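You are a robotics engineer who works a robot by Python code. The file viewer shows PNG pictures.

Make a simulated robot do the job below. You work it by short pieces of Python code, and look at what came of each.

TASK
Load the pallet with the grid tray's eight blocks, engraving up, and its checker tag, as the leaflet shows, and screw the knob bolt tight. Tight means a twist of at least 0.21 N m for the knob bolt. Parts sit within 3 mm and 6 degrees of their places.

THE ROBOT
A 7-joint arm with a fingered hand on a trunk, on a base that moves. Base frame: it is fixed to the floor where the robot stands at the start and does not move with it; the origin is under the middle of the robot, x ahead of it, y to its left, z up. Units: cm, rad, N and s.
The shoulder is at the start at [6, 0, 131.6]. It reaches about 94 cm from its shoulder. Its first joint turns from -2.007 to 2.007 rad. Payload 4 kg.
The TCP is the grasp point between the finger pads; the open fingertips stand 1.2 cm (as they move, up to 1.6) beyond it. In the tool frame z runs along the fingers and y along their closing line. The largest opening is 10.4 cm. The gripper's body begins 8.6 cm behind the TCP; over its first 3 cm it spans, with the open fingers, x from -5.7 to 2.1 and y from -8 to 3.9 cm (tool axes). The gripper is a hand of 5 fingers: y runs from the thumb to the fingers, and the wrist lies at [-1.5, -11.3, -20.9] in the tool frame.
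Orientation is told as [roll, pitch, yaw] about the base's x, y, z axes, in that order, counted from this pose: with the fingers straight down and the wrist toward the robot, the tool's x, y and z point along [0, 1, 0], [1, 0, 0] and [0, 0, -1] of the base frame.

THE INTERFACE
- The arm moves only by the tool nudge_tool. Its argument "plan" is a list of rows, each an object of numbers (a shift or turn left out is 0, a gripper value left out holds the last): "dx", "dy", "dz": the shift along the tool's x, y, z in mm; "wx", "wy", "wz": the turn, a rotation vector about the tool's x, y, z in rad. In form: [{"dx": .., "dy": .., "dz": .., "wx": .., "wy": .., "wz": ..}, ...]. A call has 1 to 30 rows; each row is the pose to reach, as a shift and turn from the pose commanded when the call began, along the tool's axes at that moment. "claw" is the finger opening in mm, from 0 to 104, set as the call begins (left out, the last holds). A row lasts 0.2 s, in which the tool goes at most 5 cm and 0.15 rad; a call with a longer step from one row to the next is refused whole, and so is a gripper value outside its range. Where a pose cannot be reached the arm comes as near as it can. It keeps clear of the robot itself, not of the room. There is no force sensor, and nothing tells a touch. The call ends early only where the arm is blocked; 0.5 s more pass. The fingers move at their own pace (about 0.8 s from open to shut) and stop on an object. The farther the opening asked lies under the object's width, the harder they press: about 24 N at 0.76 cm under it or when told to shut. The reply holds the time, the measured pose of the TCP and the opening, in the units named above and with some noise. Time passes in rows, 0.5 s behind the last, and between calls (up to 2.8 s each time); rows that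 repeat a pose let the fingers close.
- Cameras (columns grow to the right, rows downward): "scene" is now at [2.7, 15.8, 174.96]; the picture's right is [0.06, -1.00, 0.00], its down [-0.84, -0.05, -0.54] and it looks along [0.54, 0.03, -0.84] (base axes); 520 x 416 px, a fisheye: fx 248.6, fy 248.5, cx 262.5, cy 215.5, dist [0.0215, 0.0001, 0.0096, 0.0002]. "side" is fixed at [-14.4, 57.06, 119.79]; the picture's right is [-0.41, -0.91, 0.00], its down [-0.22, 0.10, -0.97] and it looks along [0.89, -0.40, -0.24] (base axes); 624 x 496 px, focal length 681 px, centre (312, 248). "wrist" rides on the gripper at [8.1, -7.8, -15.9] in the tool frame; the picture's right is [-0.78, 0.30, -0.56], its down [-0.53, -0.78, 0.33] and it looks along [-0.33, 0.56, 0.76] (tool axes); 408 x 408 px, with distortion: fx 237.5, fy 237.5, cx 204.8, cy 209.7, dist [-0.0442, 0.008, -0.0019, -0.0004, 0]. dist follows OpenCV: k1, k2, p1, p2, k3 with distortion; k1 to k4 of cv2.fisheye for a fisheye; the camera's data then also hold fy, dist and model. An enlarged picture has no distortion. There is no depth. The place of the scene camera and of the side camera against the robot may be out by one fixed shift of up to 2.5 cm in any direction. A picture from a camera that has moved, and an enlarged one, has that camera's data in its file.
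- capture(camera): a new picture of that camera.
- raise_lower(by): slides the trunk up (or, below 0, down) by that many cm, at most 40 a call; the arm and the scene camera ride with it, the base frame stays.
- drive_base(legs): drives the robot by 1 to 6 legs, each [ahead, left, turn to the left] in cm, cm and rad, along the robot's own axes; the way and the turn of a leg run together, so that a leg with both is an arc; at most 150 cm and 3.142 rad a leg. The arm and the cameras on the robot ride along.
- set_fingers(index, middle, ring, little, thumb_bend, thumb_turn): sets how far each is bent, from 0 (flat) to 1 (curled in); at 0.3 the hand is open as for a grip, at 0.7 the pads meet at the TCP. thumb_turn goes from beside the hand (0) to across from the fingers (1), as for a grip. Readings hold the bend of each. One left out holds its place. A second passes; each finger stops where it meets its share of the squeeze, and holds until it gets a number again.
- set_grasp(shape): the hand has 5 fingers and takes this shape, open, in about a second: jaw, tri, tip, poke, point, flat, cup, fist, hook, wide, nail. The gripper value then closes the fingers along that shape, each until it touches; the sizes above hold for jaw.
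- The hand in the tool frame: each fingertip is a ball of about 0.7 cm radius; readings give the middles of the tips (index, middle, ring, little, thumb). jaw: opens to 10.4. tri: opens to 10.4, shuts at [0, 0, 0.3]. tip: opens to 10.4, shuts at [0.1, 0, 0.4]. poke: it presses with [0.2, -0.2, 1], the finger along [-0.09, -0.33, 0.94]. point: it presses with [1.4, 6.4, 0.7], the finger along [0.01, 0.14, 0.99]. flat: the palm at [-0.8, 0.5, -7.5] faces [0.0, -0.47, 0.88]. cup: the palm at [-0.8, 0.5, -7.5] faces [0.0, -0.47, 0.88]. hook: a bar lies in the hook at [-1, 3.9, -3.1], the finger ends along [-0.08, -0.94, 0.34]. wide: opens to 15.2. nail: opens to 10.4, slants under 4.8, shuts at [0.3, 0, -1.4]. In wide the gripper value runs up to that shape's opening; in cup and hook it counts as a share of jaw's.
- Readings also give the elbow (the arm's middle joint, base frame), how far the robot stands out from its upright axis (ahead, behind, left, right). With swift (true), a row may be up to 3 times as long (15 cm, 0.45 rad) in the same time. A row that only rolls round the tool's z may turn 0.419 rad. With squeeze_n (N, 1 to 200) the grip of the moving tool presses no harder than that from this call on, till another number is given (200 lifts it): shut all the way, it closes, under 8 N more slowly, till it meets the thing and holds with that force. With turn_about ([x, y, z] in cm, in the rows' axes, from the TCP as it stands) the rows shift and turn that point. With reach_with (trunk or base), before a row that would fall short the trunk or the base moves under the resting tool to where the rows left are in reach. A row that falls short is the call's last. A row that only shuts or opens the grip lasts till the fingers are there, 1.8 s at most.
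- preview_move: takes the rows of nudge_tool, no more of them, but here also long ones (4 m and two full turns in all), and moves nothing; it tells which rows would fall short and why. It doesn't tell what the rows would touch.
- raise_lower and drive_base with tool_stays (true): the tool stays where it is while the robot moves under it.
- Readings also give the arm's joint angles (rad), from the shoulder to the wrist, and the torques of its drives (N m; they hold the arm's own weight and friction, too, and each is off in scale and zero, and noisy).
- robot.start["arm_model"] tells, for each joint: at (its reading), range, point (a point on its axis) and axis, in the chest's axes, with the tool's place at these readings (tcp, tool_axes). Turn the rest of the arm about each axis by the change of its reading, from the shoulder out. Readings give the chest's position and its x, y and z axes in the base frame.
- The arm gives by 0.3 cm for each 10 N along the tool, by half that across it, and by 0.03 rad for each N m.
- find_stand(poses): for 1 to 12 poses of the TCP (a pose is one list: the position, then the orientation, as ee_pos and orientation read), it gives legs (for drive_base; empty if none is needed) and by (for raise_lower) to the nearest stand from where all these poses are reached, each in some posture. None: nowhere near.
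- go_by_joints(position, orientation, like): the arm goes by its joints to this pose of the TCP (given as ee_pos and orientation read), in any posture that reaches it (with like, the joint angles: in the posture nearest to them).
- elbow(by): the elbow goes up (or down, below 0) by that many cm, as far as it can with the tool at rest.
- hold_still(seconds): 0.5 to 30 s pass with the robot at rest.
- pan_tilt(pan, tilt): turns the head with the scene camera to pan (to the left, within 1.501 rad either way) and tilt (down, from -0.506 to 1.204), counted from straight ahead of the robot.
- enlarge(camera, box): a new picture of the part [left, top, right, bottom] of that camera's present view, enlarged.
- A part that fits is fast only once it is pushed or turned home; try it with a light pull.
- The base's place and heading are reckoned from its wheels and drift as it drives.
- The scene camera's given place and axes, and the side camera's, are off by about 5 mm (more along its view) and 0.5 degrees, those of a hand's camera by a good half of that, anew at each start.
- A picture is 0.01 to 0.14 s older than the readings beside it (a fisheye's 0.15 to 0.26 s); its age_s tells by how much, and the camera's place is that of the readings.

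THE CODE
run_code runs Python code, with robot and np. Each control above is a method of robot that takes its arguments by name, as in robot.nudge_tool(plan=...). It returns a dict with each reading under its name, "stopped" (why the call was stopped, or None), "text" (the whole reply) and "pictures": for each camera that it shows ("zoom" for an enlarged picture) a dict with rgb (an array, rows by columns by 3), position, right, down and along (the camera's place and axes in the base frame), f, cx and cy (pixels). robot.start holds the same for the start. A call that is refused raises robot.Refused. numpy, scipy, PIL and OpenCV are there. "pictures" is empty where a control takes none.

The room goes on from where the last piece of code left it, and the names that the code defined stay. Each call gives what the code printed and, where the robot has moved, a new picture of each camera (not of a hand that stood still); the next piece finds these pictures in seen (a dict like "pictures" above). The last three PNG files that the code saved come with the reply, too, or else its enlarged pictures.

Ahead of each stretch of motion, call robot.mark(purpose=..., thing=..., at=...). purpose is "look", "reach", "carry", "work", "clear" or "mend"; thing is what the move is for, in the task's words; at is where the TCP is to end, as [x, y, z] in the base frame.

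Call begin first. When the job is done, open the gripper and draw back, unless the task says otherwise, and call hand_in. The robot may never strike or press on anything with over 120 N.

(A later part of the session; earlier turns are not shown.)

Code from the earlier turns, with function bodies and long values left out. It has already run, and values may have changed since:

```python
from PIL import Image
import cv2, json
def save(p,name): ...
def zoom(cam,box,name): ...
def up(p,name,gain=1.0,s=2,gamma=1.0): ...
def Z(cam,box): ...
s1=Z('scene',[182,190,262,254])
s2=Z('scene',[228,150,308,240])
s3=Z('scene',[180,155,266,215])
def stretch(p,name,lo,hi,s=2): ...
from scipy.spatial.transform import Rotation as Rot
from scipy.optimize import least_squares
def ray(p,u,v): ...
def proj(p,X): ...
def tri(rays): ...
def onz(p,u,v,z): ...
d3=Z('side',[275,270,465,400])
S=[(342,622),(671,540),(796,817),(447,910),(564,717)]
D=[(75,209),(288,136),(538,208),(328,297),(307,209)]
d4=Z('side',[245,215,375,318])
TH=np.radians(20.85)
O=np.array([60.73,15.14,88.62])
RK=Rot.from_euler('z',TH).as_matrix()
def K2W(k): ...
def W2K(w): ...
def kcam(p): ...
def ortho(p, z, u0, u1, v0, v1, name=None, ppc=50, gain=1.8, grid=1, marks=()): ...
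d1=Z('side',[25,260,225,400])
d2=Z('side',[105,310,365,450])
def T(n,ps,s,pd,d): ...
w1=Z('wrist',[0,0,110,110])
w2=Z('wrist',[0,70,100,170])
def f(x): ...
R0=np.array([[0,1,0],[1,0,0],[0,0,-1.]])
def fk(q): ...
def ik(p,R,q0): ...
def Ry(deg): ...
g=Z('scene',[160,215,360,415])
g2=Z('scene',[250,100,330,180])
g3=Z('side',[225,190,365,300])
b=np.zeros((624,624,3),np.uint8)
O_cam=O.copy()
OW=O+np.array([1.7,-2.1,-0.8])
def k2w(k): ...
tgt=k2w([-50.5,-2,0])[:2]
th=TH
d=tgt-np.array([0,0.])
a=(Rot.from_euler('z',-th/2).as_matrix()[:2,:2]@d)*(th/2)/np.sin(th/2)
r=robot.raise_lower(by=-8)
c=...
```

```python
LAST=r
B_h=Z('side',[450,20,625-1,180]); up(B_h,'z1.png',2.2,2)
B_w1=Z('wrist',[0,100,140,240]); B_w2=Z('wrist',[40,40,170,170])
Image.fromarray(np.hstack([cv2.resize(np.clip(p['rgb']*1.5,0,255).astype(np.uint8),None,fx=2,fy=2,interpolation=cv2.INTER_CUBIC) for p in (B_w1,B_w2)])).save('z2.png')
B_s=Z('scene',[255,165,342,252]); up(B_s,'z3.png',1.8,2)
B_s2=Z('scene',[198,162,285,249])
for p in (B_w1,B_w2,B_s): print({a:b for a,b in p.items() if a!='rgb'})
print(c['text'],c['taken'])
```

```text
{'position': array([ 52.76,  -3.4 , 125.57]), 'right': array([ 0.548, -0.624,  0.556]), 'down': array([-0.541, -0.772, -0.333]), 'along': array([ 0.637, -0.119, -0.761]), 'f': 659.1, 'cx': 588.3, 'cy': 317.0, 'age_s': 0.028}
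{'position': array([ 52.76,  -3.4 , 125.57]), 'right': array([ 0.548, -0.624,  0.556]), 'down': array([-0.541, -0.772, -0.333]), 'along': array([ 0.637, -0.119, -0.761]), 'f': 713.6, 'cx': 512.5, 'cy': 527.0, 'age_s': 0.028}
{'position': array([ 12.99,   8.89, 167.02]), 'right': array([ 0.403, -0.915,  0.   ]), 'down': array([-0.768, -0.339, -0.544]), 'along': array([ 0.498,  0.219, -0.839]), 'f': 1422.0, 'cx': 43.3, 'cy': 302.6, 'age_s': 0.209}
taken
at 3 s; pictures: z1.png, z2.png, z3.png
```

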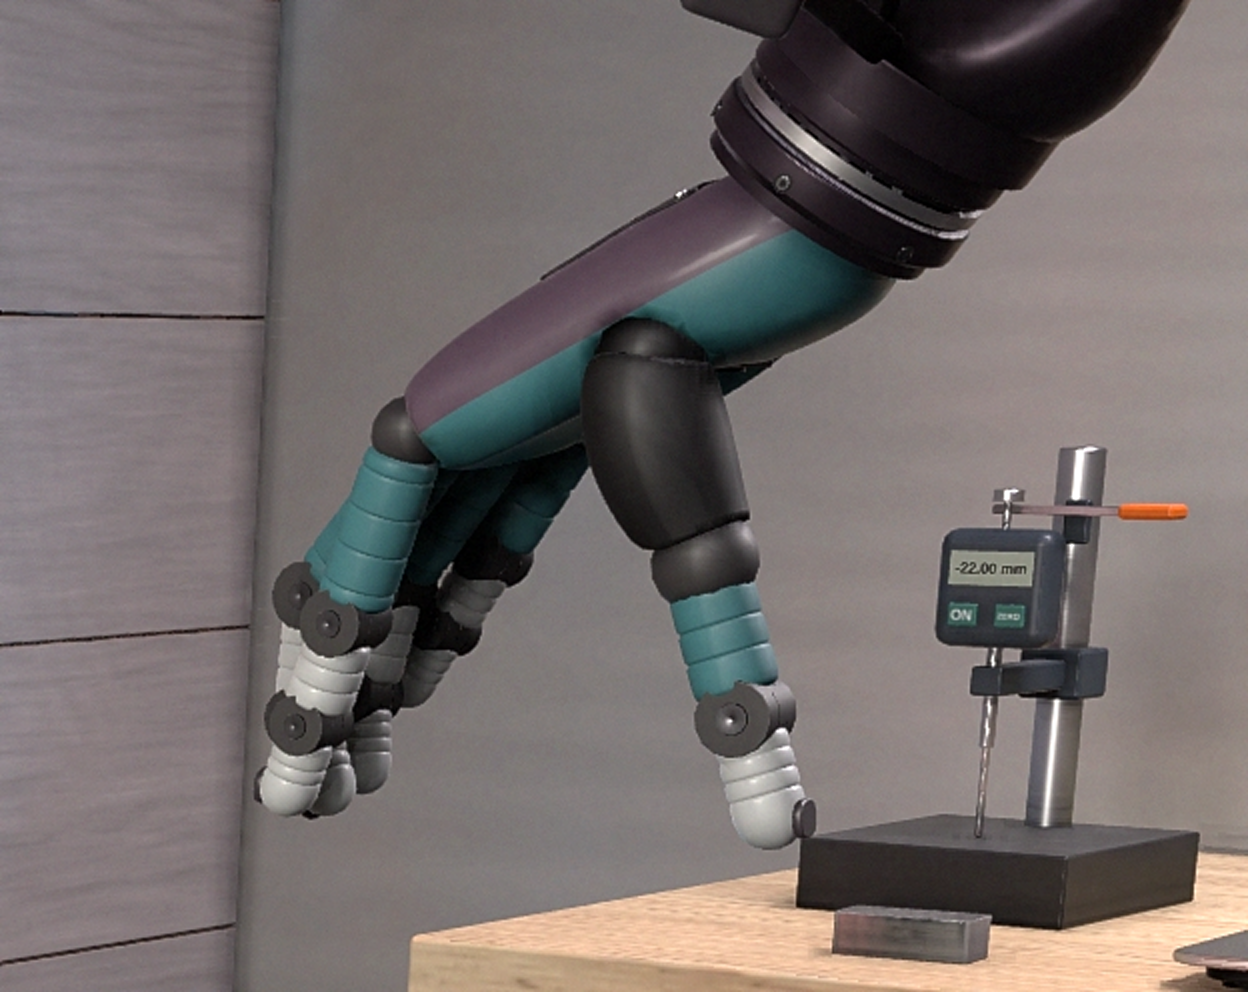

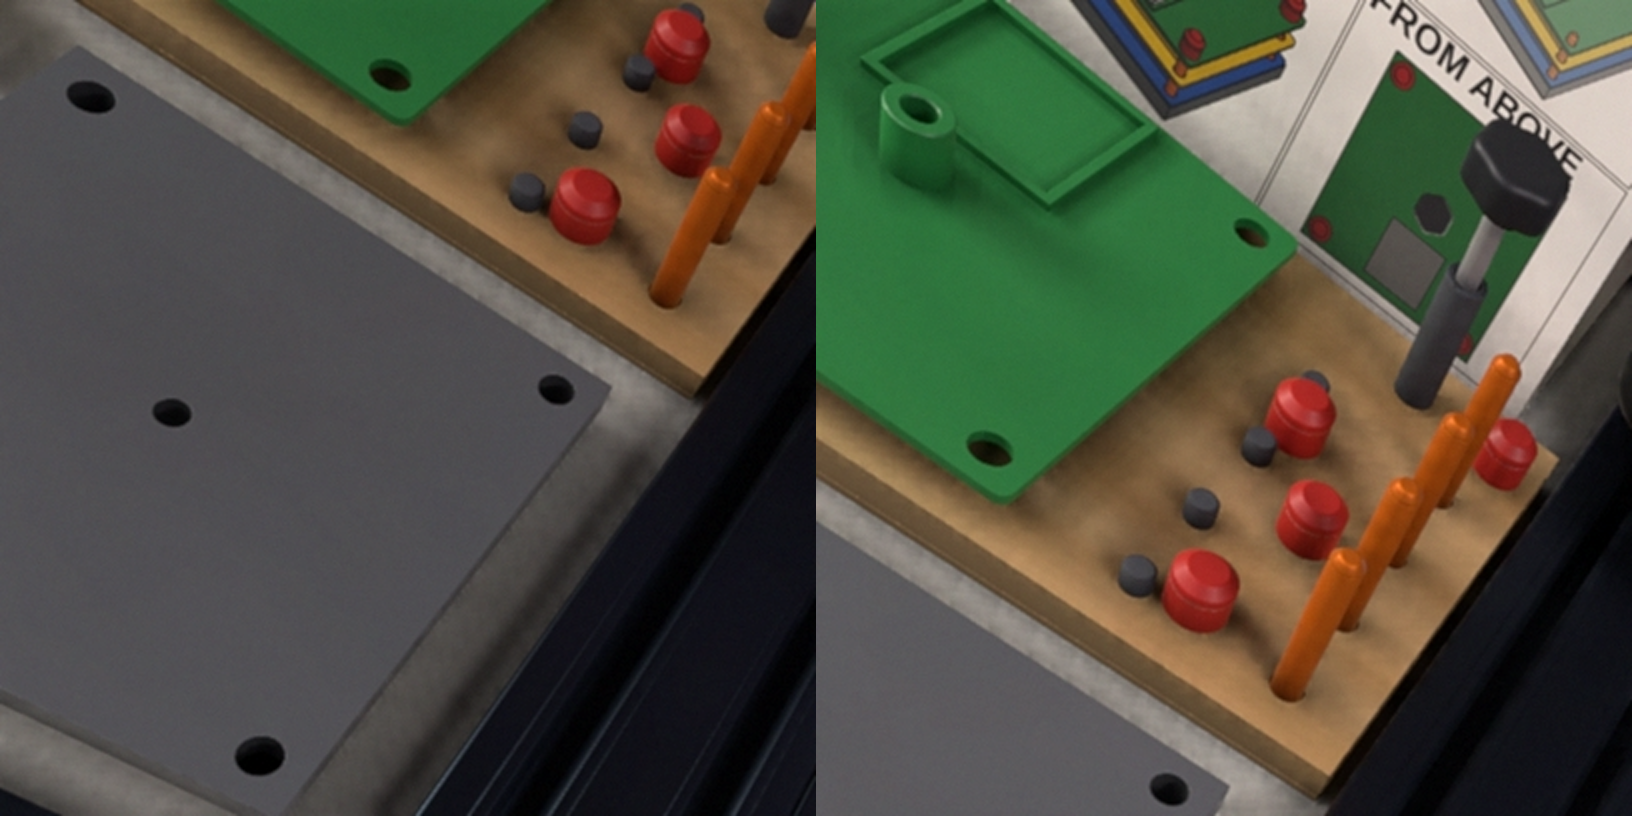

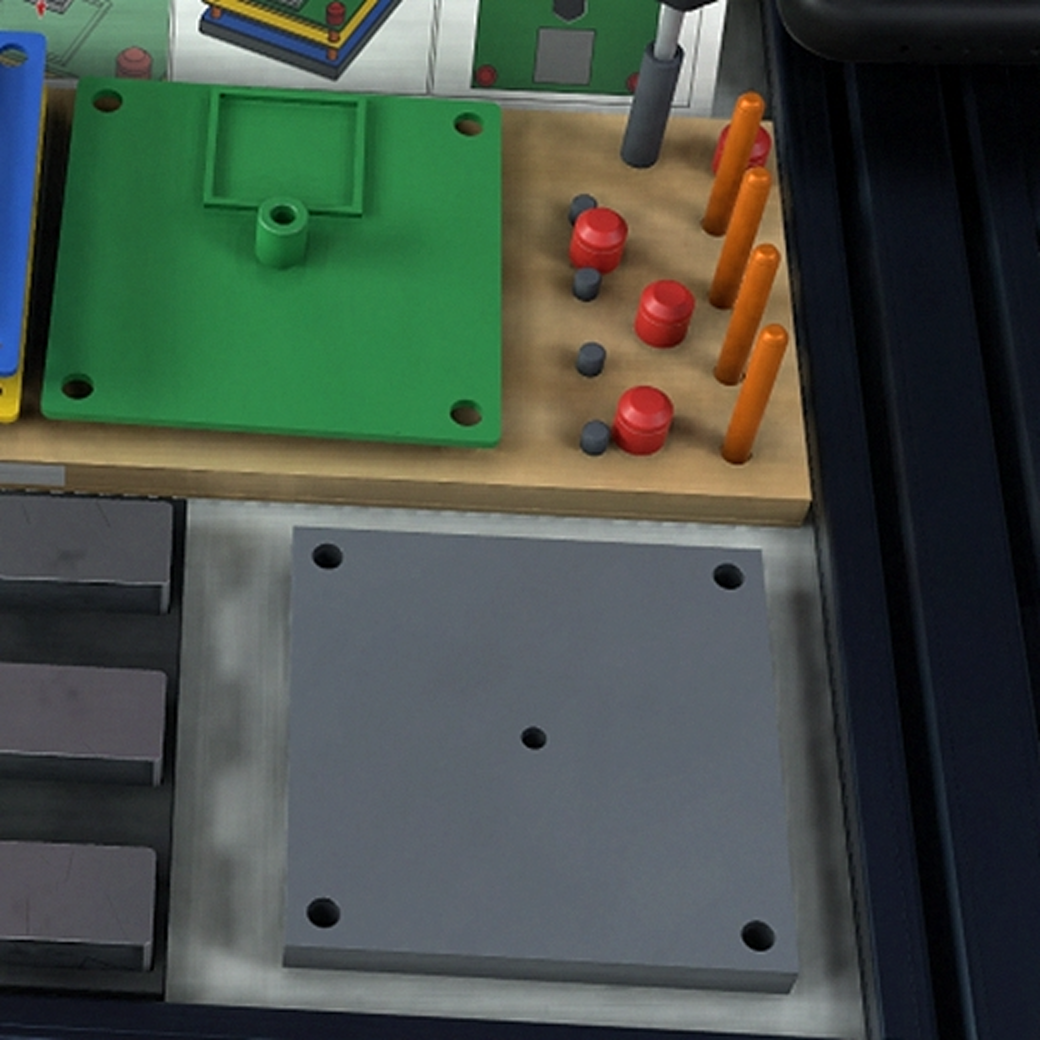

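```python
from scipy.ndimage import map_coordinates, gaussian_filter
def samp(im,uv):
    return np.stack([map_coordinates(im[...,c],[uv[...,1]-.5,uv[...,0]-.5],order=1,mode='nearest') for c in range(3)],-1)
def onplane(p,uv,z):
    uv=np.asarray(uv,float)
    d=p['along']+np.multiply.outer((uv[...,0]-p['cx'])/p['f'],p['right'])+np.multiply.outer((uv[...,1]-p['cy'])/p['f'],p['down'])
    return p['position']+d*((z-p['position'][2])/d[...,2])[...,None]
def circ(p,uv,z,rad,w=0.2,ang=None,it=2):
    # refine the centre of a level circle (camera p and z in the same frame)
    im=gaussian_filter(p['rgb'].astype(float),(0.7,0.7,0))
    c=onplane(p,uv,z)
    a=np.linspace(0,2*np.pi,72,endpoint=False) if ang is None else ang
    for _ in range(it):
        rr=np.linspace(rad-w,rad+w,61)
        P=c+np.stack([np.outer(np.cos(a),rr),np.outer(np.sin(a),rr),np.zeros((len(a),len(rr)))],-1)
        v=samp(im,proj(p,P)); g=np.linalg.norm(v[:,4:]-v[:,:-4],axis=-1)
        k=g.argmax(1); re=rr[k+2]
        E=c[:2]+np.stack([np.cos(a)*re,np.sin(a)*re],-1)
        s=least_squares(lambda x:np.linalg.norm(E-x[:2],axis=1)-x[2],[c[0],c[1],rad],loss='cauchy',f_scale=0.015)
        c=np.array([s.x[0],s.x[1],z]);rad=s.x[2];w=w*0.7
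    return proj(p,c),rad,np.median(abs(s.fun))
OBS=[]  # (view, picture, point name, uv)
def add(view,p,name,uv,z=None,rad=None,sig=1.0,zoff=0):
    uv=np.array(uv,float)
    if rad:
        u2,r2,e=circ(p,uv,O_cam[2]+z+zoff,rad)
        print(view,name,uv,u2-uv,round(r2,3),round(e,3)); uv=u2; sig=0.3
    OBS.append((view,p,name,uv,sig))
hn=['FL','FR','NR','NL','C']
for n,s,d in zip(hn,S,D):
    add('sA',s2,n,np.array(s)/2,0,0.47 if n!='C' else .38); add('side',d3,n,d,0,0.47 if n!='C' else .38)
for n,s in zip(hn,[(327,556),(728,576),(758,935),(323,912),(533,738)]): add('sB',B_s,n,np.array(s)/2,0,0.47 if n!='C' else .38)
for n,s in [('FL',(91,97)),('FR',(556,389)),('NR',(260,755)),('C',(172,412))]: add('wB',B_w1,n,np.array(s)/2,0,0.47 if n!='C' else .38,zoff=-.8)
for n,s in [('FR',(506,267)),('NR',(372,675)),('C',(112,346))]: add('wA',w2,n,np.array(s)/2,0,0.47 if n!='C' else .38,zoff=-.8)
for n,s in [('gNL',(617,667)),('gNR',(958,592)),('gFL',(548,413)),('gFR',(869,348))]: add('sA',s3,n,np.array(s)/2,.93,.52)
for n,s in [('gNL',(77,386)),('gNR',(465,413)),('gFL',(107,100)),('gFR',(468,124))]: add('sB',B_s,n,np.array(s)/2,.93,.52)
for n,s in [('gNR',(989-816,449)),('gFR',(1251-816,233))]: add('wB',B_w2,n,np.array(s)/2,.93,.52,zoff=-.8)
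for n,s in [('gNR',(163,434)),('gFR',(310,160))]: add('wA',w1,n,np.array(s)/2,.93,.52,zoff=-.8)
add('side',d2,'gNL',(274,108),.93,.52);add('side',d4,'gNR',(236,408),.93,.52)
for n,s in [('bNL',(163,740)),('bNR',(528,653)),('bFL',(111,472)),('bFR',(455,395))]: add('sA',s3,n,np.array(s)/2,3.23,.52)
for n,s in [('bNL',(243,274)),('bNR',(542,187)),('bFL',(78,189))]: add('side',d1,n,s,3.23,.52)
for n,s,d in [('yNL',(178,780),(247,338)),('yNR',(537,695),(547,245))]: add('sA',s3,n,np.array(s)/2,.8,.52);add('side',d1,n,d,.8,.52)
add('sA',s3,'gB',(745/2,467/2),2.86,.42);add('side',d2,'gB',(296,23));add('sB',B_s,'gB',(283/2,214/2),2.86,.42);add('wB',B_w2,'gB',((918-816)/2,108/2),2.86,.42,zoff=-.8)
add('sA',s3,'bB',(304/2,521/2),5.49,.42);add('side',d1,'bB',(310,135),5.49,.42)
up(B_s2,'z1.png',1.8,2)
```

```text
sA FL [171. 311.] [0.273 0.379] 0.499 0.011
side FL [ 75. 209.] [0.944 1.245] 0.492 0.013
sA FR [335.5 270. ] [0.291 0.503] 0.497 0.011
side FR [288. 136.] [1.103 0.982] 0.497 0.015
sA NR [398.  408.5] [0.322 0.494] 0.496 0.013
side NR [538. 208.] [ 0.286 -0.052] 0.503 0.017
sA NL [223.5 455. ] [0.154 0.85 ] 0.498 0.012
side NL [328. 297.] [1.213 0.265] 0.505 0.013
sA C [282.  358.5] [0.239 0.44 ] 0.387 0.015
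side C [307. 209.] [ 0.258 -0.019] 0.403 0.012
sB FL [163.5 278. ] [0.333 0.254] 0.499 0.009
sB FR [364. 288.] [0.214 0.421] 0.494 0.012
sB NR [379.  467.5] [0.103 0.493] 0.502 0.011
sB NL [161.5 456. ] [0.32  0.492] 0.505 0.01
sB C [266.5 369. ] [0.491 0.145] 0.398 0.01
wB FL [45.5 48.5] [0.19  0.094] 0.486 0.008
wB FR [278.  194.5] [0.159 0.386] 0.482 0.008
wB NR [130.  377.5] [0.121 0.5  ] 0.489 0.005
wB C [ 86. 206.] [0.06  0.385] 0.385 0.006
wA FR [253.  133.5] [0.326 0.296] 0.492 0.011
wA NR [186.  337.5] [0.293 0.572] 0.492 0.006
wA C [ 56. 173.] [0.47  0.078] 0.387 0.006
sA gNL [308.5 333.5] [0.257 0.471] 0.545 0.016
sA gNR [479. 296.] [0.224 0.61 ] 0.556 0.02
sA gFL [274.  206.5] [0.295 0.59 ] 0.556 0.016
sA gFR [434.5 174. ] [0.704 0.345] 0.552 0.017
sB gNL [ 38.5 193. ] [0.204 0.103] 0.559 0.013
sB gNR [232.5 206.5] [0.77 0.13] 0.549 0.014
sB gFL [53.5 50. ] [0.222 0.398] 0.549 0.017
sB gFR [234.  62.] [0.435 0.198] 0.541 0.021
wB gNR [ 86.5 224.5] [ 0.644 -0.091] 0.544 0.01
wB gFR [217.5 116.5] [ 0.427 -0.151] 0.532 0.016
wA gNR [ 81.5 217. ] [0.101 0.325] 0.542 0.01
wA gFR [155.  80.] [0.076 0.401] 0.54 0.019
side gNL [274. 108.] [-0.814  0.724] 0.544 0.018
side gNR [236. 408.] [ 0.007 -0.135] 0.564 0.009
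sA bNL [ 81.5 370. ] [0.676 0.842] 0.485 0.02
sA bNR [264.  326.5] [0.548 0.922] 0.47 0.024
sA bFL [ 55.5 236. ] [0.918 1.093] 0.466 0.038
sA bFR [227.5 197.5] [-0.094  0.727] 0.547 0.028
side bNL [243. 274.] [-1.893 -0.062] 0.49 0.029
side bNR [542. 187.] [2.799 0.315] 0.554 0.013
side bFL [ 78. 189.] [0.557 0.54 ] 0.562 0.028
sA yNL [ 89. 390.] [0.469 0.06 ] 0.538 0.028
side yNL [247. 338.] [ 1.806 -0.583] 0.564 0.014
sA yNR [268.5 347.5] [0.452 0.325] 0.493 0.021
side yNR [547. 245.] [0.58  0.215] 0.551 0.014
sA gB [372.5 233.5] [0.067 1.07 ] 0.419 0.017
sB gB [141.5 107. ] [-0.061  0.428] 0.431 0.015
wB gB [51. 54.] [0.561 0.94 ] 0.426 0.018
sA bB [152.  260.5] [0.039 0.683] 0.43 0.018
side bB [310. 135.] [2.252 0.254] 0.646 0.05
at 3 s; pictures: z1.png
```

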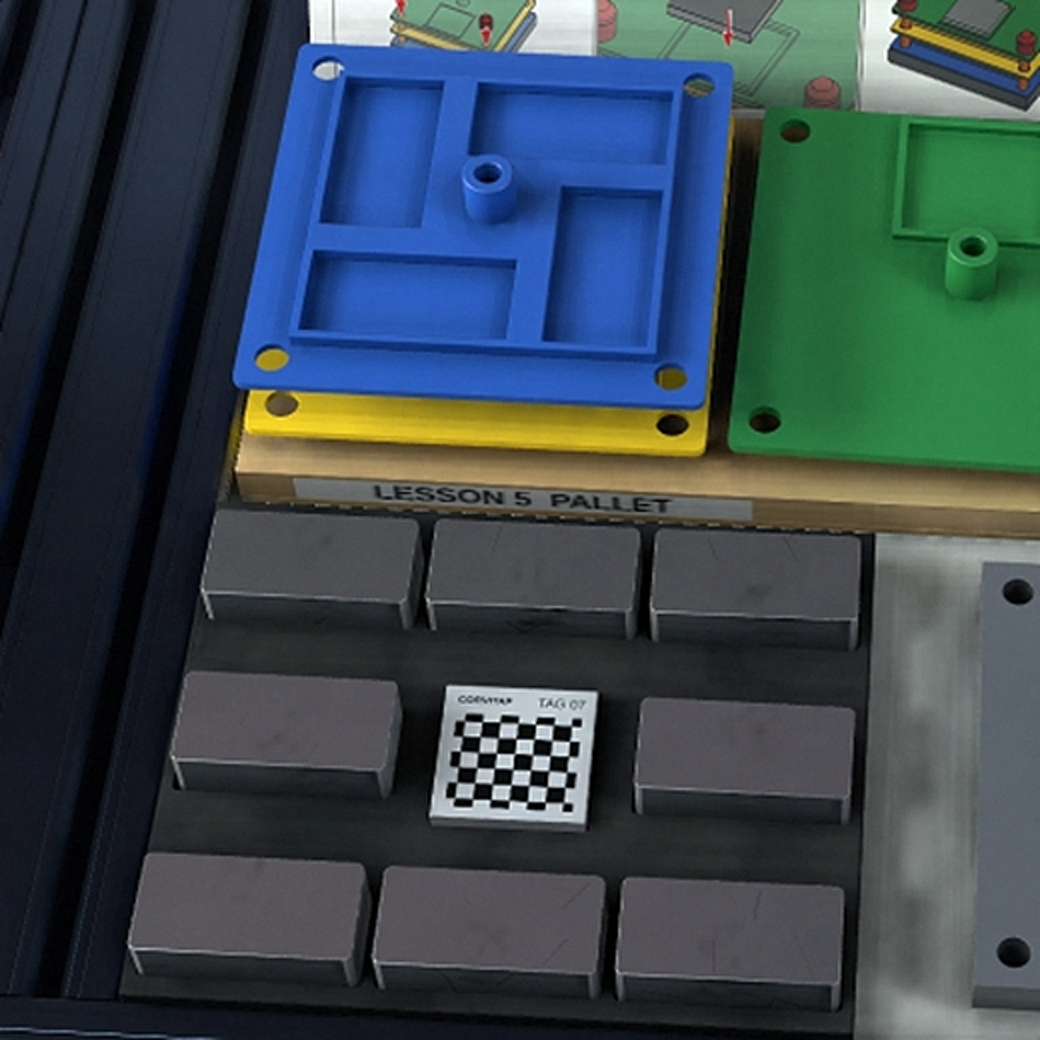

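```python
OBS=[o for o in OBS if not (o[0]=='side' and o[2] in('bB','bNL')) and not (o[0]=='sA' and o[2] in('bNL','bNR','bFL','yNR'))]
def man(view,p,n,uv,sc=1,sig=0.7): OBS.append((view,p,n,np.array(uv,float)/sc+0.3,sig))
man('side',d1,'bB',(310,135));man('side',d1,'bNL',(242,274))
for n,s in [('bNL',(163,740)),('bNR',(528,653)),('bFL',(111,472)),('yNR',(537,695))]: man('sA',s3,n,s,2)
for n,s in [('bNL',(271,357)),('bNR',(670,376)),('bFL',(328,68)),('bFR',(698,84)),('yNL',(281,402)),('yNR',(673,424)),('bB',(488,172))]: man('sB',B_s2,n,s,2)
add('sB',B_s2,'FL',(1018/2,591/2),0,.48);add('sB',B_s2,'NL',(1013/2,951/2),0,.48);add('sB',B_s2,'gNL',(765/2,419/2),.93,.55)
for n,s,d in [('tFR',(567,492),(331,208)),('tNR',(600,620),(397,237)),('tNL',(449,657),(317,270))]: man('sA',s1,n,s,2);man('side',d2,n,d)
for n,s in [('tFR',(599,691)),('tNR',(588,821)),('tNL',(430,816))]: man('sB',B_s2,n,s,2)
for n,s,d,sb,wb in [('p1',(562,144),(225,132),(751,99),(1508,361)),('p2',(590,203),(297,148),(758,173),(1456,420)),('p3',(621,264),(372,165),(766,250),(1406,486)),('p4',(651,327),(450,183),(775,331),(1347,557)),
    ('c4',(559,416),(366,343),(645,399),(1204,565)),('c3',(545,324),(282,307),(668,293),(1316,494)),('c2',(469,280),(165,301),(601,220),(1304,391)),('c1',(560,178),(192,245),None,(1512,431))]:
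    if n!='c1': man('sA',s2,n,s,2);man('sB',B_s,n,sb,2)
    man('side',d4,n,d);man('wB',B_w2,n,(wb[0]-816,wb[1]),2)
def pose_of(r):
    return np.array(r['ee_pos'],float),Rot.from_euler('xyz',r['orientation']).as_matrix()@R0
def CM(p): return np.stack([p['right'],p['down'],p['along']],1)
def mk(p,pos,M):
    q=dict(p);q['position']=pos;q['right'],q['down'],q['along']=M[:,0],M[:,1],M[:,2];return q
def orth(M):
    u,s,v=np.linalg.svd(M);return u@v
pB,RB=pose_of(LAST)
WP=RB.T@(B_w1['position']-pB); WM=orth(RB.T@CM(B_w1)); print(WP,WM.T)
p0_,R0_=pose_of(robot.start); print(R0_.T@(w1['position']-p0_),(R0_.T@CM(w1)).T)
def drawc(im,p,X,rad,s=2,col=(255,0,255)):
    uv=proj(p,X)*s; rr=rad*p['f']*s/((X-p['position'])@p['along'])
    cv2.circle(im,(int(round((uv[0]-.5)*16)),int(round((uv[1]-.5)*16))),int(rr*16),col,1,cv2.LINE_AA,4)
def big(p,g=1.8,s=2): return cv2.resize(np.clip(p['rgb']*g,0,255).astype(np.uint8),None,fx=s,fy=s,interpolation=cv2.INTER_CUBIC)
wi=Z('wrist',[185,160,253,228]); wt=Z('wrist',[150,290,218,358])
ims=[]
for p in (wi,wt):
    im=big(p,2.2)
    for t,rad in zip(LAST['fingertips'],[.7,.7,.7,.7,.78]): drawc(im,p,pB+RB@np.array(t),rad)
    ims.append(im)
Image.fromarray(np.hstack(ims)).save('z1.png')
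B_h2=Z('side',[460,100,564,183]); up(B_h2,'z2.png',2.2,2)
```

```text
sB FL [509.  295.5] [0.018 0.626] 0.498 0.01
sB NL [506.5 475.5] [0.47  0.873] 0.503 0.009
sB gNL [382.5 209.5] [-0.009  0.398] 0.554 0.017
[  8.198  -8.048 -16.044] [[-0.776  0.296 -0.558]
 [-0.535 -0.776  0.333]
 [-0.334  0.557  0.76 ]]
[  8.17  -7.9  -16.01] [[-0.776  0.296 -0.556]
 [-0.534 -0.777  0.332]
 [-0.334  0.555  0.762]]
at 3 s; pictures: z1.png, z2.png
```

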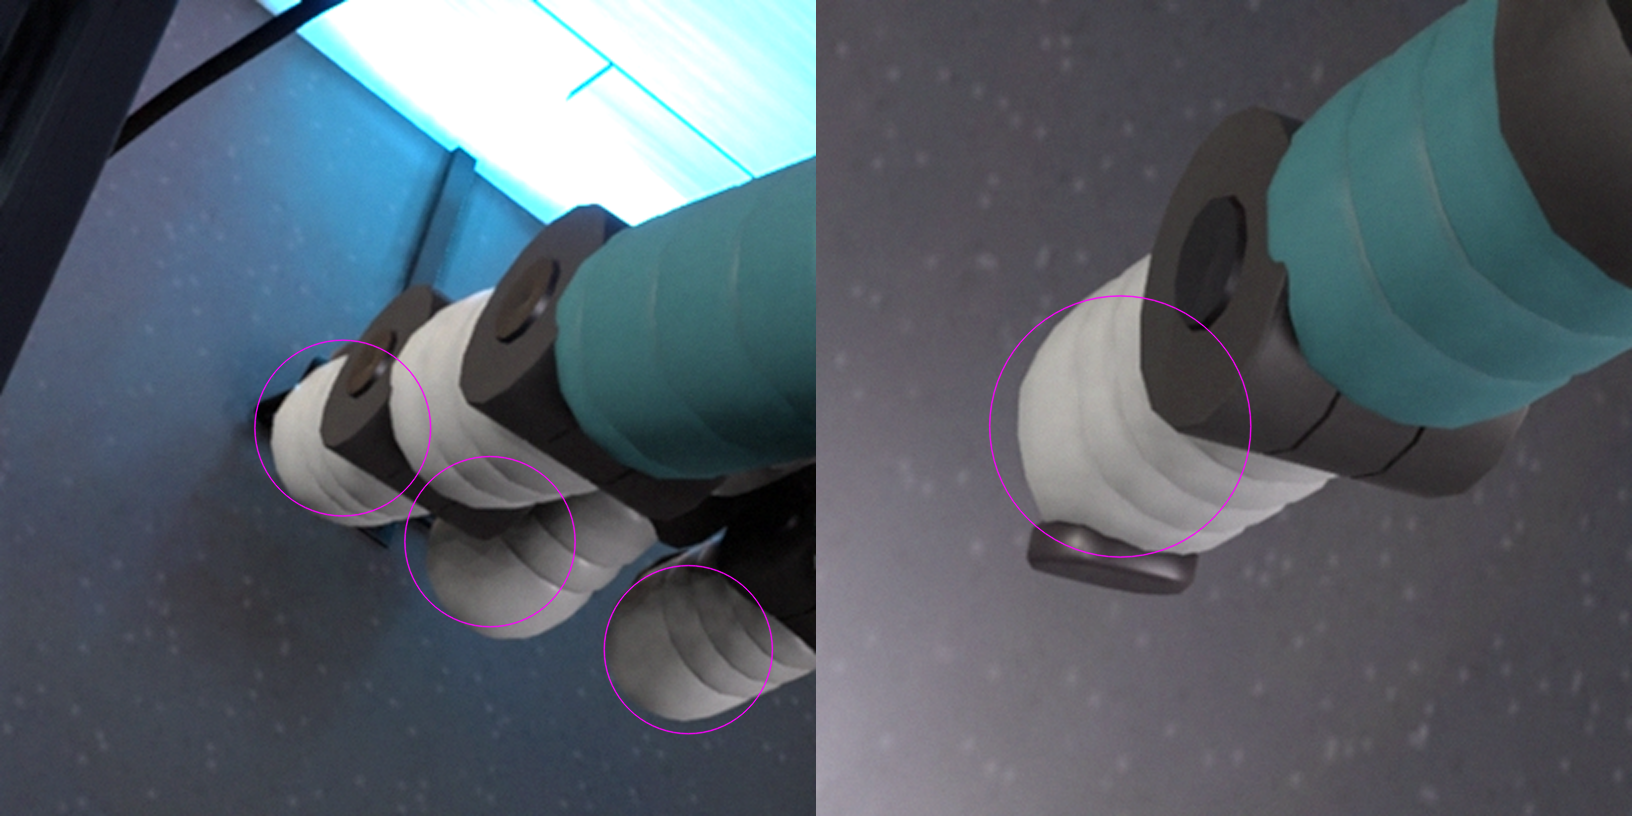

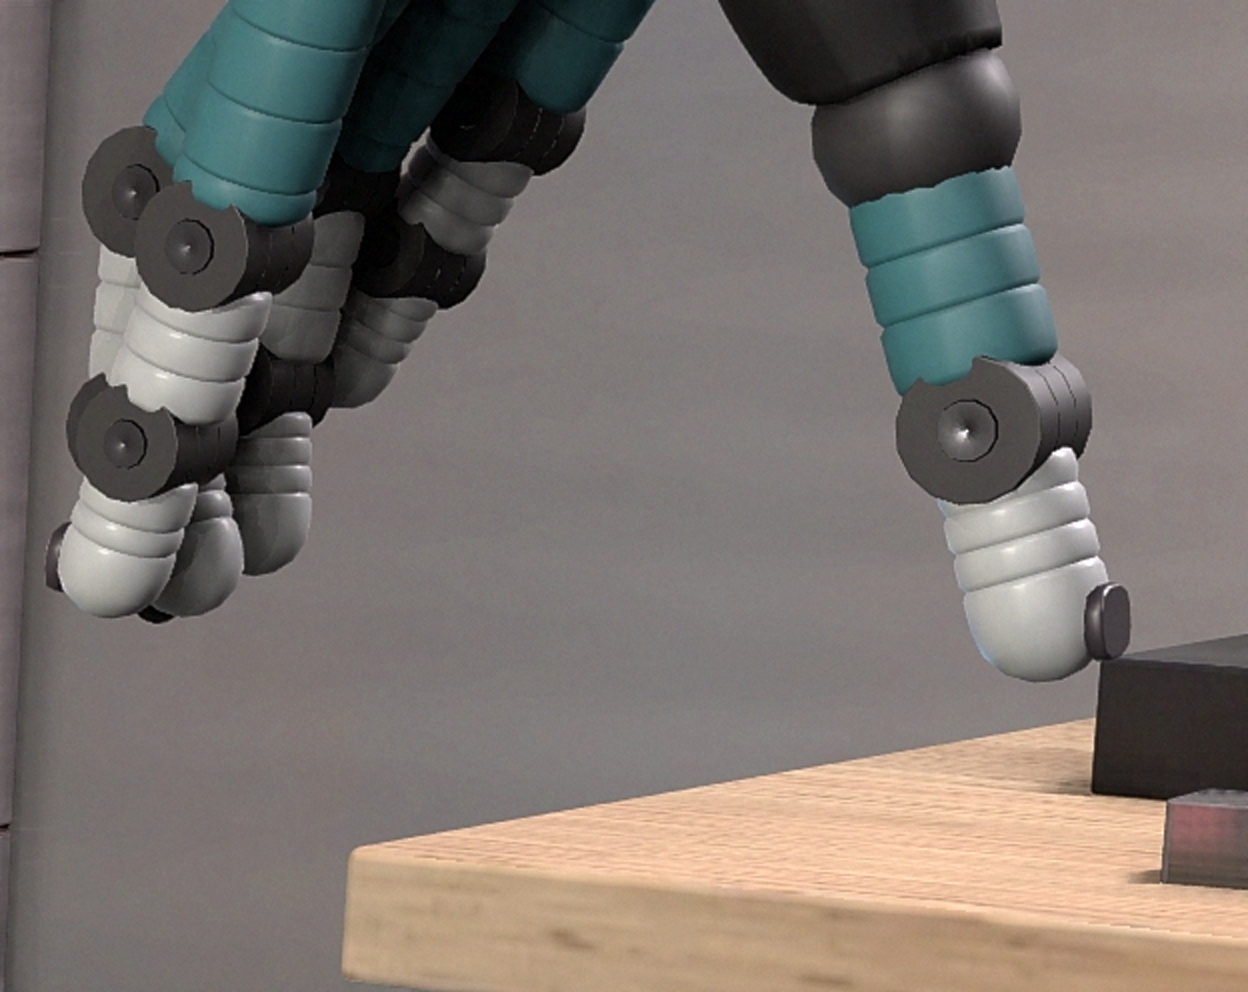

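```python
WP=np.array([8.15,-7.87,-15.97]); WM=orth(CM(w1).T@R0_).T if False else orth(R0_.T@CM(w1))
HOBS=[]  # (view, picture, hand-pose key, point in tool frame, uv, sigma)
ft=np.array(LAST['fingertips'])
for t,uv in [(0,(359,438)),(1,(514,552)),(2,(696,634))]: HOBS.append(('wB',wi,'wB',ft[t],np.array(uv)/2,4))
HOBS.append(('wB',wt,'wB',ft[4],np.array([335,428])/2,6))
for t,uv in [(0,(116,560)),(1,(187,558)),(2,(256,521)),(4,(1036,612))]: HOBS.append(('side',B_h2,'wB',ft[t],np.array(uv)/2,2))
HP={'wB':(pB,RB)}   # measured hand poses (base frame), per wrist view
def BA(verbose=True):
    global SOL
    views=sorted({o[0] for o in OBS}|{o[0] for o in HOBS}); pts=sorted({o[2] for o in OBS}-set(hn))
    pic={}
    for o in OBS+HOBS: pic.setdefault(o[0],o[1])
    free=[v for v in views if v not in HP]; hands=list(HP)
    def init_cam(v):
        p=pic[v]; Ow=OW if v.startswith('w') else O_cam
        return (p['position']-Ow)@RK, RK.T@orth(CM(p))
    C0={v:init_cam(v) for v in free}
    P0={}
    for n in pts:
        rs=[ray(kcam(o[1]),*o[3]) for o in OBS if o[2]==n and o[0] in('sA','sB','side')]
        P0[n]=SOL['P'][n] if 'SOL' in globals() and n in SOL['P'] else tri(rs)[0]
    x0=np.r_[6.6,np.zeros(6),np.zeros(6),np.zeros(6*len(free)),np.zeros(6*len(hands)),np.concatenate([P0[n] for n in pts])]
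    def unpack(x):
        h=x[0];Rk=Rot.from_rotvec(x[4:7]).as_matrix()@RK;Ok=OW+x[1:4]
        wp=WP+x[7:10];wm=Rot.from_rotvec(x[10:13]).as_matrix()@WM
        i=13;C={};Hd={}
        for v in free:
            C[v]=(C0[v][0]+x[i:i+3],Rot.from_rotvec(x[i+3:i+6]).as_matrix()@C0[v][1]);i+=6
        for v in hands:
            p,R=HP[v];p=(p+x[i:i+3]-Ok)@Rk;R=Rk.T@Rot.from_rotvec(x[i+3:i+6]).as_matrix()@R;i+=6
            Hd[v]=(p,R);C[v]=(p+R@wp,R@wm)
        P={'FL':np.array([h,h,0]),'FR':np.array([h,-h,0]),'NR':np.array([-h,-h,0]),'NL':np.array([-h,h,0]),'C':np.zeros(3)}
        for n in pts: P[n]=x[i:i+3];i+=3
        return dict(h=h,Rk=Rk,Ok=Ok,wp=wp,wm=wm,C=C,H=Hd,P=P)
    def res(x):
        s=unpack(x);e=[]
        for v,p,n,uv,sg in OBS: e.append((proj(mk(p,*s['C'][v]),s['P'][n])-uv)/sg)
        for v,p,k,t,uv,sg in HOBS: e.append((proj(mk(p,*s['C'][v]),s['H'][k][0]+s['H'][k][1]@t)-uv)/sg)
        e+= [x[4:6]/0.002,x[7:10]/0.25,x[10:13]/0.005]
        i=13+6*len(free)
        for v in hands: e+=[x[i:i+3]/0.05,x[i+3:i+6]/0.0015];i+=6
        dd=np.linalg.norm(s['C']['side'][0]-s['C']['sA'][0])-np.linalg.norm(pic['side']['position']-pic['sA']['position']); e.append([dd/0.7])
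        dd=s['C']['sA'][0][2]-s['C']['sB'][0][2]-(pic['sA']['position'][2]-pic['sB']['position'][2]); e.append([dd/0.15])
        return np.concatenate(e)
    r=least_squares(res,x0,loss='soft_l1',x_scale='jac'); SOL=unpack(r.x); SOL['x']=r.x
    cov=np.linalg.inv(r.jac.T@r.jac); sd=np.sqrt(np.diag(cov))
    print('cost',r.cost,len(r.fun),'h',SOL['h'],sd[0],'Ok',SOL['Ok'],sd[1:4],'rot',r.x[4:7],sd[4:7],'mount',r.x[7:13])
    if verbose:
        for n in pts: print(n,SOL['P'][n])
        k=0
        for o in OBS+HOBS:
            if abs(r.fun[k:k+2]).max()>2: print('big',o[0],o[2],r.fun[k:k+2])
            k+=2
        i=13+6*len(free)
        for v in hands: print(v,r.x[i:i+6]);i+=6
BA()
```

```text
cost 2539.604708126819 236 h 6.594311176549551 0.14344149731135025 Ok [65.13  10.596 86.861] [0.771 0.794 0.533] rot [0.001 0.001 0.066] [0.003 0.002 0.02 ] mount [ 1.844 -1.328  1.956 -0.07  -0.115 -0.006]
bB [18.723 24.89   5.583]
bFL [25.493 31.533  3.307]
bFR [25.73  18.323  3.071]
bNL [12.244 31.514  3.275]
bNR [12.199 18.307  3.336]
c1 [-55.15   65.67   31.151]
c2 [20.64  -2.886  1.5  ]
c3 [17.422 -5.044  1.506]
c4 [12.598 -3.965  1.557]
gB [20.049  8.274  1.594]
gFL [26.033 14.853  0.677]
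gFR [26.308  1.494  0.065]
gNL [12.485 15.191  0.941]
gNR [12.283  1.899  0.82 ]
p1 [22.378 -7.284  6.111]
p2 [18.86  -7.194  6.167]
p3 [15.396 -7.134  6.202]
p4 [11.972 -7.096  6.215]
tFR [ 2.004 19.856 -0.214]
tNL [-2.949 24.693 -0.144]
tNR [-2.781 19.845 -0.221]
yNL [12.231 31.492  0.854]
yNR [12.202 18.295  0.864]
big side FR [ 3.086 -0.796]
big side NL [-4.054  0.247]
big wB FL [-30.887 -33.69 ]
big wB FR [4.397 2.024]
big wB NR [67.013 14.006]
big wB C [19.73  -0.347]
big wA FR [-16.066  -0.175]
big sA gNR [ 4.172 -1.373]
big sB gNR [ 4.335 -0.829]
big wB gNR [ -4.692 -13.064]
big wB gFR [-41.225  -0.468]
big side gNR [0.777 7.728]
big side gB [-8.273 16.981]
big sB gB [5.21  1.195]
big wB gB [ 0.325 -8.455]
big sA tNR [ 0.515 -4.326]
big wB p1 [-6.979  7.728]
big wB p2 [0.213 6.567]
big sA p3 [-2.641  0.337]
big sB p3 [-2.608  0.283]
big wB p3 [3.81 4.72]
big sA p4 [-3.25   0.777]
big sB p4 [-3.899 -0.013]
big wB p4 [11.097  4.211]
big wB c3 [-5.625  2.46 ]
big wB c2 [-10.159   0.385]
big wB c1 [1504.867  565.712]
big wB wB [-2.972 -0.218]
big wB wB [-2.848  4.081]
big wB wB [ 4.391 -0.3  ]
big side wB [-3.823 -1.071]
big side wB [ 6.908 -1.667]
big side wB [5.86 3.66]
wB [ 0.    -0.    -0.    -0.001 -0.001 -0.   ]
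at 3 s; pictures: none, as the robot has not moved
```

```python
ZZ={'b':3.23,'c':1.48,'g':.93,'p':6.14,'t':-.15,'y':.8}
P_init={}
for v,p,n,uv,sg in OBS:
    if n in hn or n in P_init or v not in('sA','side'): continue
    z={'bB':5.49,'gB':2.86}.get(n,ZZ[n[0]]); P_init[n]=onplane(kcam(p),uv,z)
SOL={'P':P_init}
BA()
```

```text
cost 31.913168558861223 236 h 6.780654039549684 0.04436823953455831 Ok [63.31  13.616 86.555] [0.136 0.154 0.177] rot [ 0.    -0.001 -0.   ] [0.002 0.002 0.005] mount [ 0.287 -0.264 -0.228  0.    -0.     0.001]
bB [19.177 25.587  5.773]
bFL [26.036 32.392  3.464]
bFR [26.084 18.848  3.419]
bNL [12.545 32.409  3.404]
bNR [12.497 18.833  3.455]
c1 [25.509 -8.343  1.649]
c2 [20.915 -2.814  1.671]
c3 [17.646 -5.043  1.663]
c4 [12.815 -4.017  1.665]
gB [19.378  8.719  2.953]
gFL [26.292 15.303  1.052]
gFR [26.016  1.766  0.978]
gNL [12.764 15.641  1.009]
gNR [12.426  2.092  1.009]
p1 [22.783 -7.433  6.334]
p2 [19.239 -7.382  6.373]
p3 [15.806 -7.441  6.355]
p4 [12.325 -7.438  6.354]
tFR [ 2.063 20.442 -0.204]
tNL [-2.996 25.429 -0.141]
tNR [-2.82  20.436 -0.227]
yNL [12.513 32.386  0.928]
yNR [12.482 18.829  0.929]
big sA tNR [ 0.307 -4.599]
big wB wB [0.576 2.742]
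big side wB [ 2.431 -0.98 ]
wB [ 0.  0. -0. -0.  0. -0.]
at 3 s; pictures: none, as the robot has not moved
```

```python
def k2b(k): return SOL['Rk']@np.asarray(k,float)+SOL['Ok']
def b2k(b): return (np.asarray(b,float)-SOL['Ok'])@SOL['Rk']
def hand_k(r=None):
    p,R=pose_of(r or LAST); return b2k(p),SOL['Rk'].T@R
def ypr(R): return Rot.from_matrix(R@R0.T).as_euler('xyz',degrees=True)
CMD=[pB.copy(),RB.copy()]
def cmd_k(): return b2k(CMD[0]),SOL['Rk'].T@CMD[1]
from scipy.spatial.transform import Slerp
def plan_path(wps,blend=2.5,acc=1.3,wmax=0.14):
    # wps: list of (position in kit frame, yaw deg or matrix or None, speed cm/row)
    p,R=cmd_k(); P=[p];Rs=[R];V=[]
    for w in wps:
        P.append(np.asarray(w[0],float)); y=w[1]
        Rs.append(Rs[-1] if y is None else (Ry(y) if np.isscalar(y) else y)); V.append(w[2])
    dp=[];dr=[];dv=[]
    for i in range(len(V)):
        rv=Rot.from_matrix(Rs[i+1]@Rs[i].T).as_rotvec()
        L=max(np.linalg.norm(P[i+1]-P[i]),np.linalg.norm(rv)*10); n=max(2,int(L/0.05))
        for t in np.arange(n)/n:
            dp.append(P[i]+(P[i+1]-P[i])*t);dr.append(Rot.from_rotvec(rv*t).as_matrix()@Rs[i]);dv.append(V[i])
    dp.append(P[-1]);dr.append(Rs[-1]);dv.append(V[-1]);dp=np.array(dp);dv=np.array(dv,float)
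    if blend and len(V)>1:
        k=int(blend/0.05); cs=np.vstack([np.zeros(3),np.cumsum(dp,0)]); N=len(dp); idx=np.arange(N); hw=np.minimum(k,np.minimum(idx,N-1-idx))
        dp=(cs[idx+hw+1]-cs[idx-hw])/(2*hw+1)[:,None]
    rr=Rot.from_matrix(np.array(dr)); da=(rr[1:]*rr[:-1].inv()).magnitude(); ds=np.maximum(np.linalg.norm(np.diff(dp,axis=0),axis=1),da*10)+1e-9
    v=np.minimum(dv[:-1],wmax*ds/np.maximum(da,1e-9)); v[0]=min(v[0],0.5);v[-1]=min(v[-1],0.35)
    for i in range(1,len(v)): v[i]=min(v[i],np.sqrt(v[i-1]**2+2*acc*ds[i]))
    for i in range(len(v)-2,-1,-1): v[i]=min(v[i],np.sqrt(v[i+1]**2+2*acc*ds[i]))
    t=np.r_[0,np.cumsum(ds/v)]; n=max(1,int(np.ceil(t[-1]-0.05))); ts=np.arange(1,n+1)/n*t[-1]
    pos=np.stack([np.interp(ts,t,dp[:,j]) for j in range(3)],1); rot=Slerp(t,rr)(np.minimum(ts,t[-1])).as_matrix()
    return [(k2b(a),SOL['Rk']@b) for a,b in zip(pos,rot)]
def rows_of(poses,ref):
    p,R=ref;out=[]
    for a,b in poses:
        d=R.T@(a-p)*10; w=Rot.from_matrix(R.T@b).as_rotvec()
        out.append(dict(dx=float(d[0]),dy=float(d[1]),dz=float(d[2]),wx=float(w[0]),wy=float(w[1]),wz=float(w[2])))
    return out
LOG=[]
def report(r):
    p,R=hand_k(r);pc,Rc=cmd_k()
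    print('t',r['time'],'tcp',p,'ypr',ypr(R).round(2),'err',(p-pc).round(2),'w',r['width'],'stop',r['stopped'],'q',np.round(r['joint angles'],2))
def run(poses,claw=None,squeeze=None,**kw):
    global LAST
    while poses:
        part,poses=poses[:30],poses[30:]
        a=dict(plan=rows_of(part,CMD),**kw)
        if claw is not None: a['claw']=float(claw)
        if squeeze is not None: a['squeeze_n']=float(squeeze)
        r=robot.nudge_tool(**a); LAST=r; CMD[0],CMD[1]=part[-1][0].copy(),part[-1][1].copy(); LOG.append((CMD[0],CMD[1],{k:v for k,v in r.items() if k!='pictures'}))
        report(r); claw=None
        if r['stopped'] or np.linalg.norm(pose_of(r)[0]-CMD[0])>1.2:
            print(r['text']); raise RuntimeError('move fell short')
    return r
def preview(wps,**kw):
    ps=plan_path(wps,**kw); print(len(ps),'rows',robot.preview_move(plan=rows_of(ps[:30],CMD))['text'])
def go(wps,claw=None,squeeze=None,**kw): return run(plan_path(wps,**kw),claw,squeeze)
def mark(purpose,thing,k): robot.mark(purpose=purpose,thing=thing,at=[round(float(x),1) for x in k2b(k)])
print(cmd_k()[0],ypr(cmd_k()[1]))
p4=SOL['P']['p4']
preview([(p4+[0,0,5],-45,3.5)])
```

```text
[ -7.925 -20.393  22.962] [ 0.05   0.091 -0.426]
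10 rows every row is in reach
fingertips at the last pose, as now bent (base frame): [[82.8, 9.1, 97.6], [82.2, 7.5, 97.5], [81.5, 6.0, 97.9], [80.7, 4.7, 99.8], [71.9, 13.4, 97.7]]
at 3 s; pictures: scene, wrist, side
```

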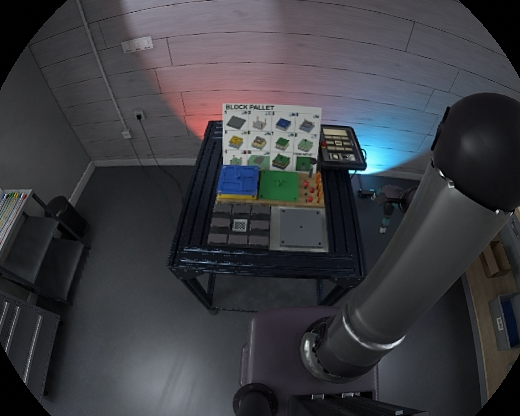

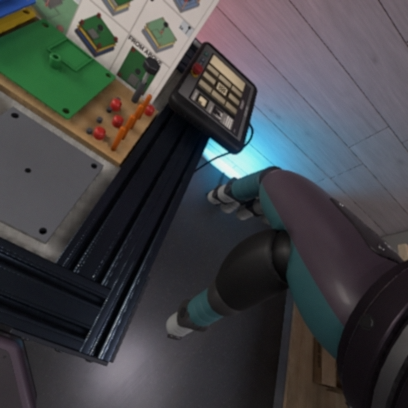

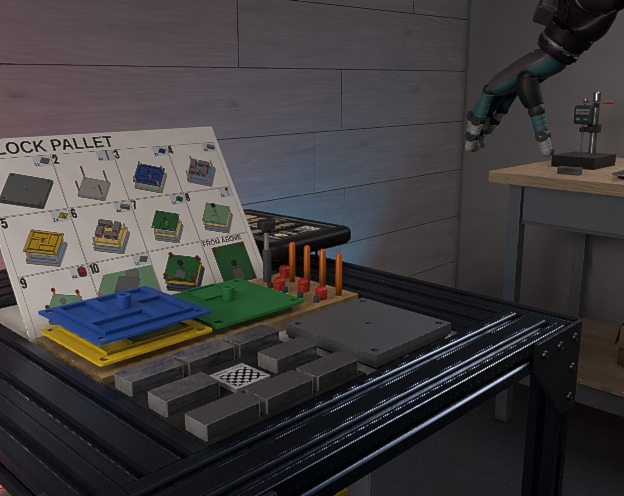

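```python
mark('reach','first post',p4+[0,0,-1])
r=robot.set_grasp(shape='tri'); print(r['fingertips'],r['bend'],r['ee_pos'],r['orientation'])
r=go([(p4+[0,0,3.8],-45,3.5)],claw=24); print(r['text'])
C_w1=Z('wrist',[120,170,260,310]); up(C_w1,'z1.png',1.8,2)
C_h=Z('side',[270,150,410,262]); up(C_h,'z2.png',2,2)
C_w2=Z('wrist',[0,60,330,390]); up(C_w2,'z3.png',1.8,2)
```

```text
[[0.87, 5.76, 0.31], [-0.93, 5.89, 0.42], [-2.43, -0.69, -5.31], [-3.62, -0.84, -5.71], [0.0, -5.86, 0.25]] [0.31, 0.3, 0.94, 0.93, 0.3, 0.97] [63.08, -8.31, 109.61] [0.001, 0.001, 0.356]
t 7.0 tcp [12.242 -7.408 10.089] ypr [ -0.03   0.08 -45.06] err [-0.08  0.03 -0.06] w 2.3 stop None q [-0.35  0.94 -0.42  1.6  -0.64  0.29  1.52]
time: 7.0
ee_pos: [77.38, 11.04, 96.65]
orientation: [0.0, 0.001, -0.423]
width: 2.3
shape: tri
bend: [0.6, 0.61, 0.95, 0.96, 0.61, 1.0]
fingertips: [[0.97, 1.88, 0.46], [-0.92, 1.85, 0.39], [-2.4, -0.72, -5.49], [-3.54, -0.77, -6.15], [0.03, -2.07, 0.28]]
joint angles: [-0.346, 0.944, -0.419, 1.6, -0.644, 0.29, 1.525]
joint torques: [0.25, -18.35, -3.85, -4.23, -0.26, 0.03, 0.04]
elbow: [43.28, 13.37, 144.04]
joints allow a turn about the tool's z of: [2.269, -0.873]
trunk travel left (down, up): [-81.6, 17.4]
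robot x, y, heading: [15.94, -6.82, 0.352]
stands out: [68.3, 27.6, 27.6, 27.6]
chest position: [16.2, -6.69, 123.54]
chest axes: [[0.937, 0.3493, -0.0019], [-0.3493, 0.937, -0.0009], [0.0014, 0.0015, 1.0]]
head pan, tilt: [0.058, 0.995]
at 7 s; pictures: scene, wrist, side, z1.png, z2.png, z3.png
```

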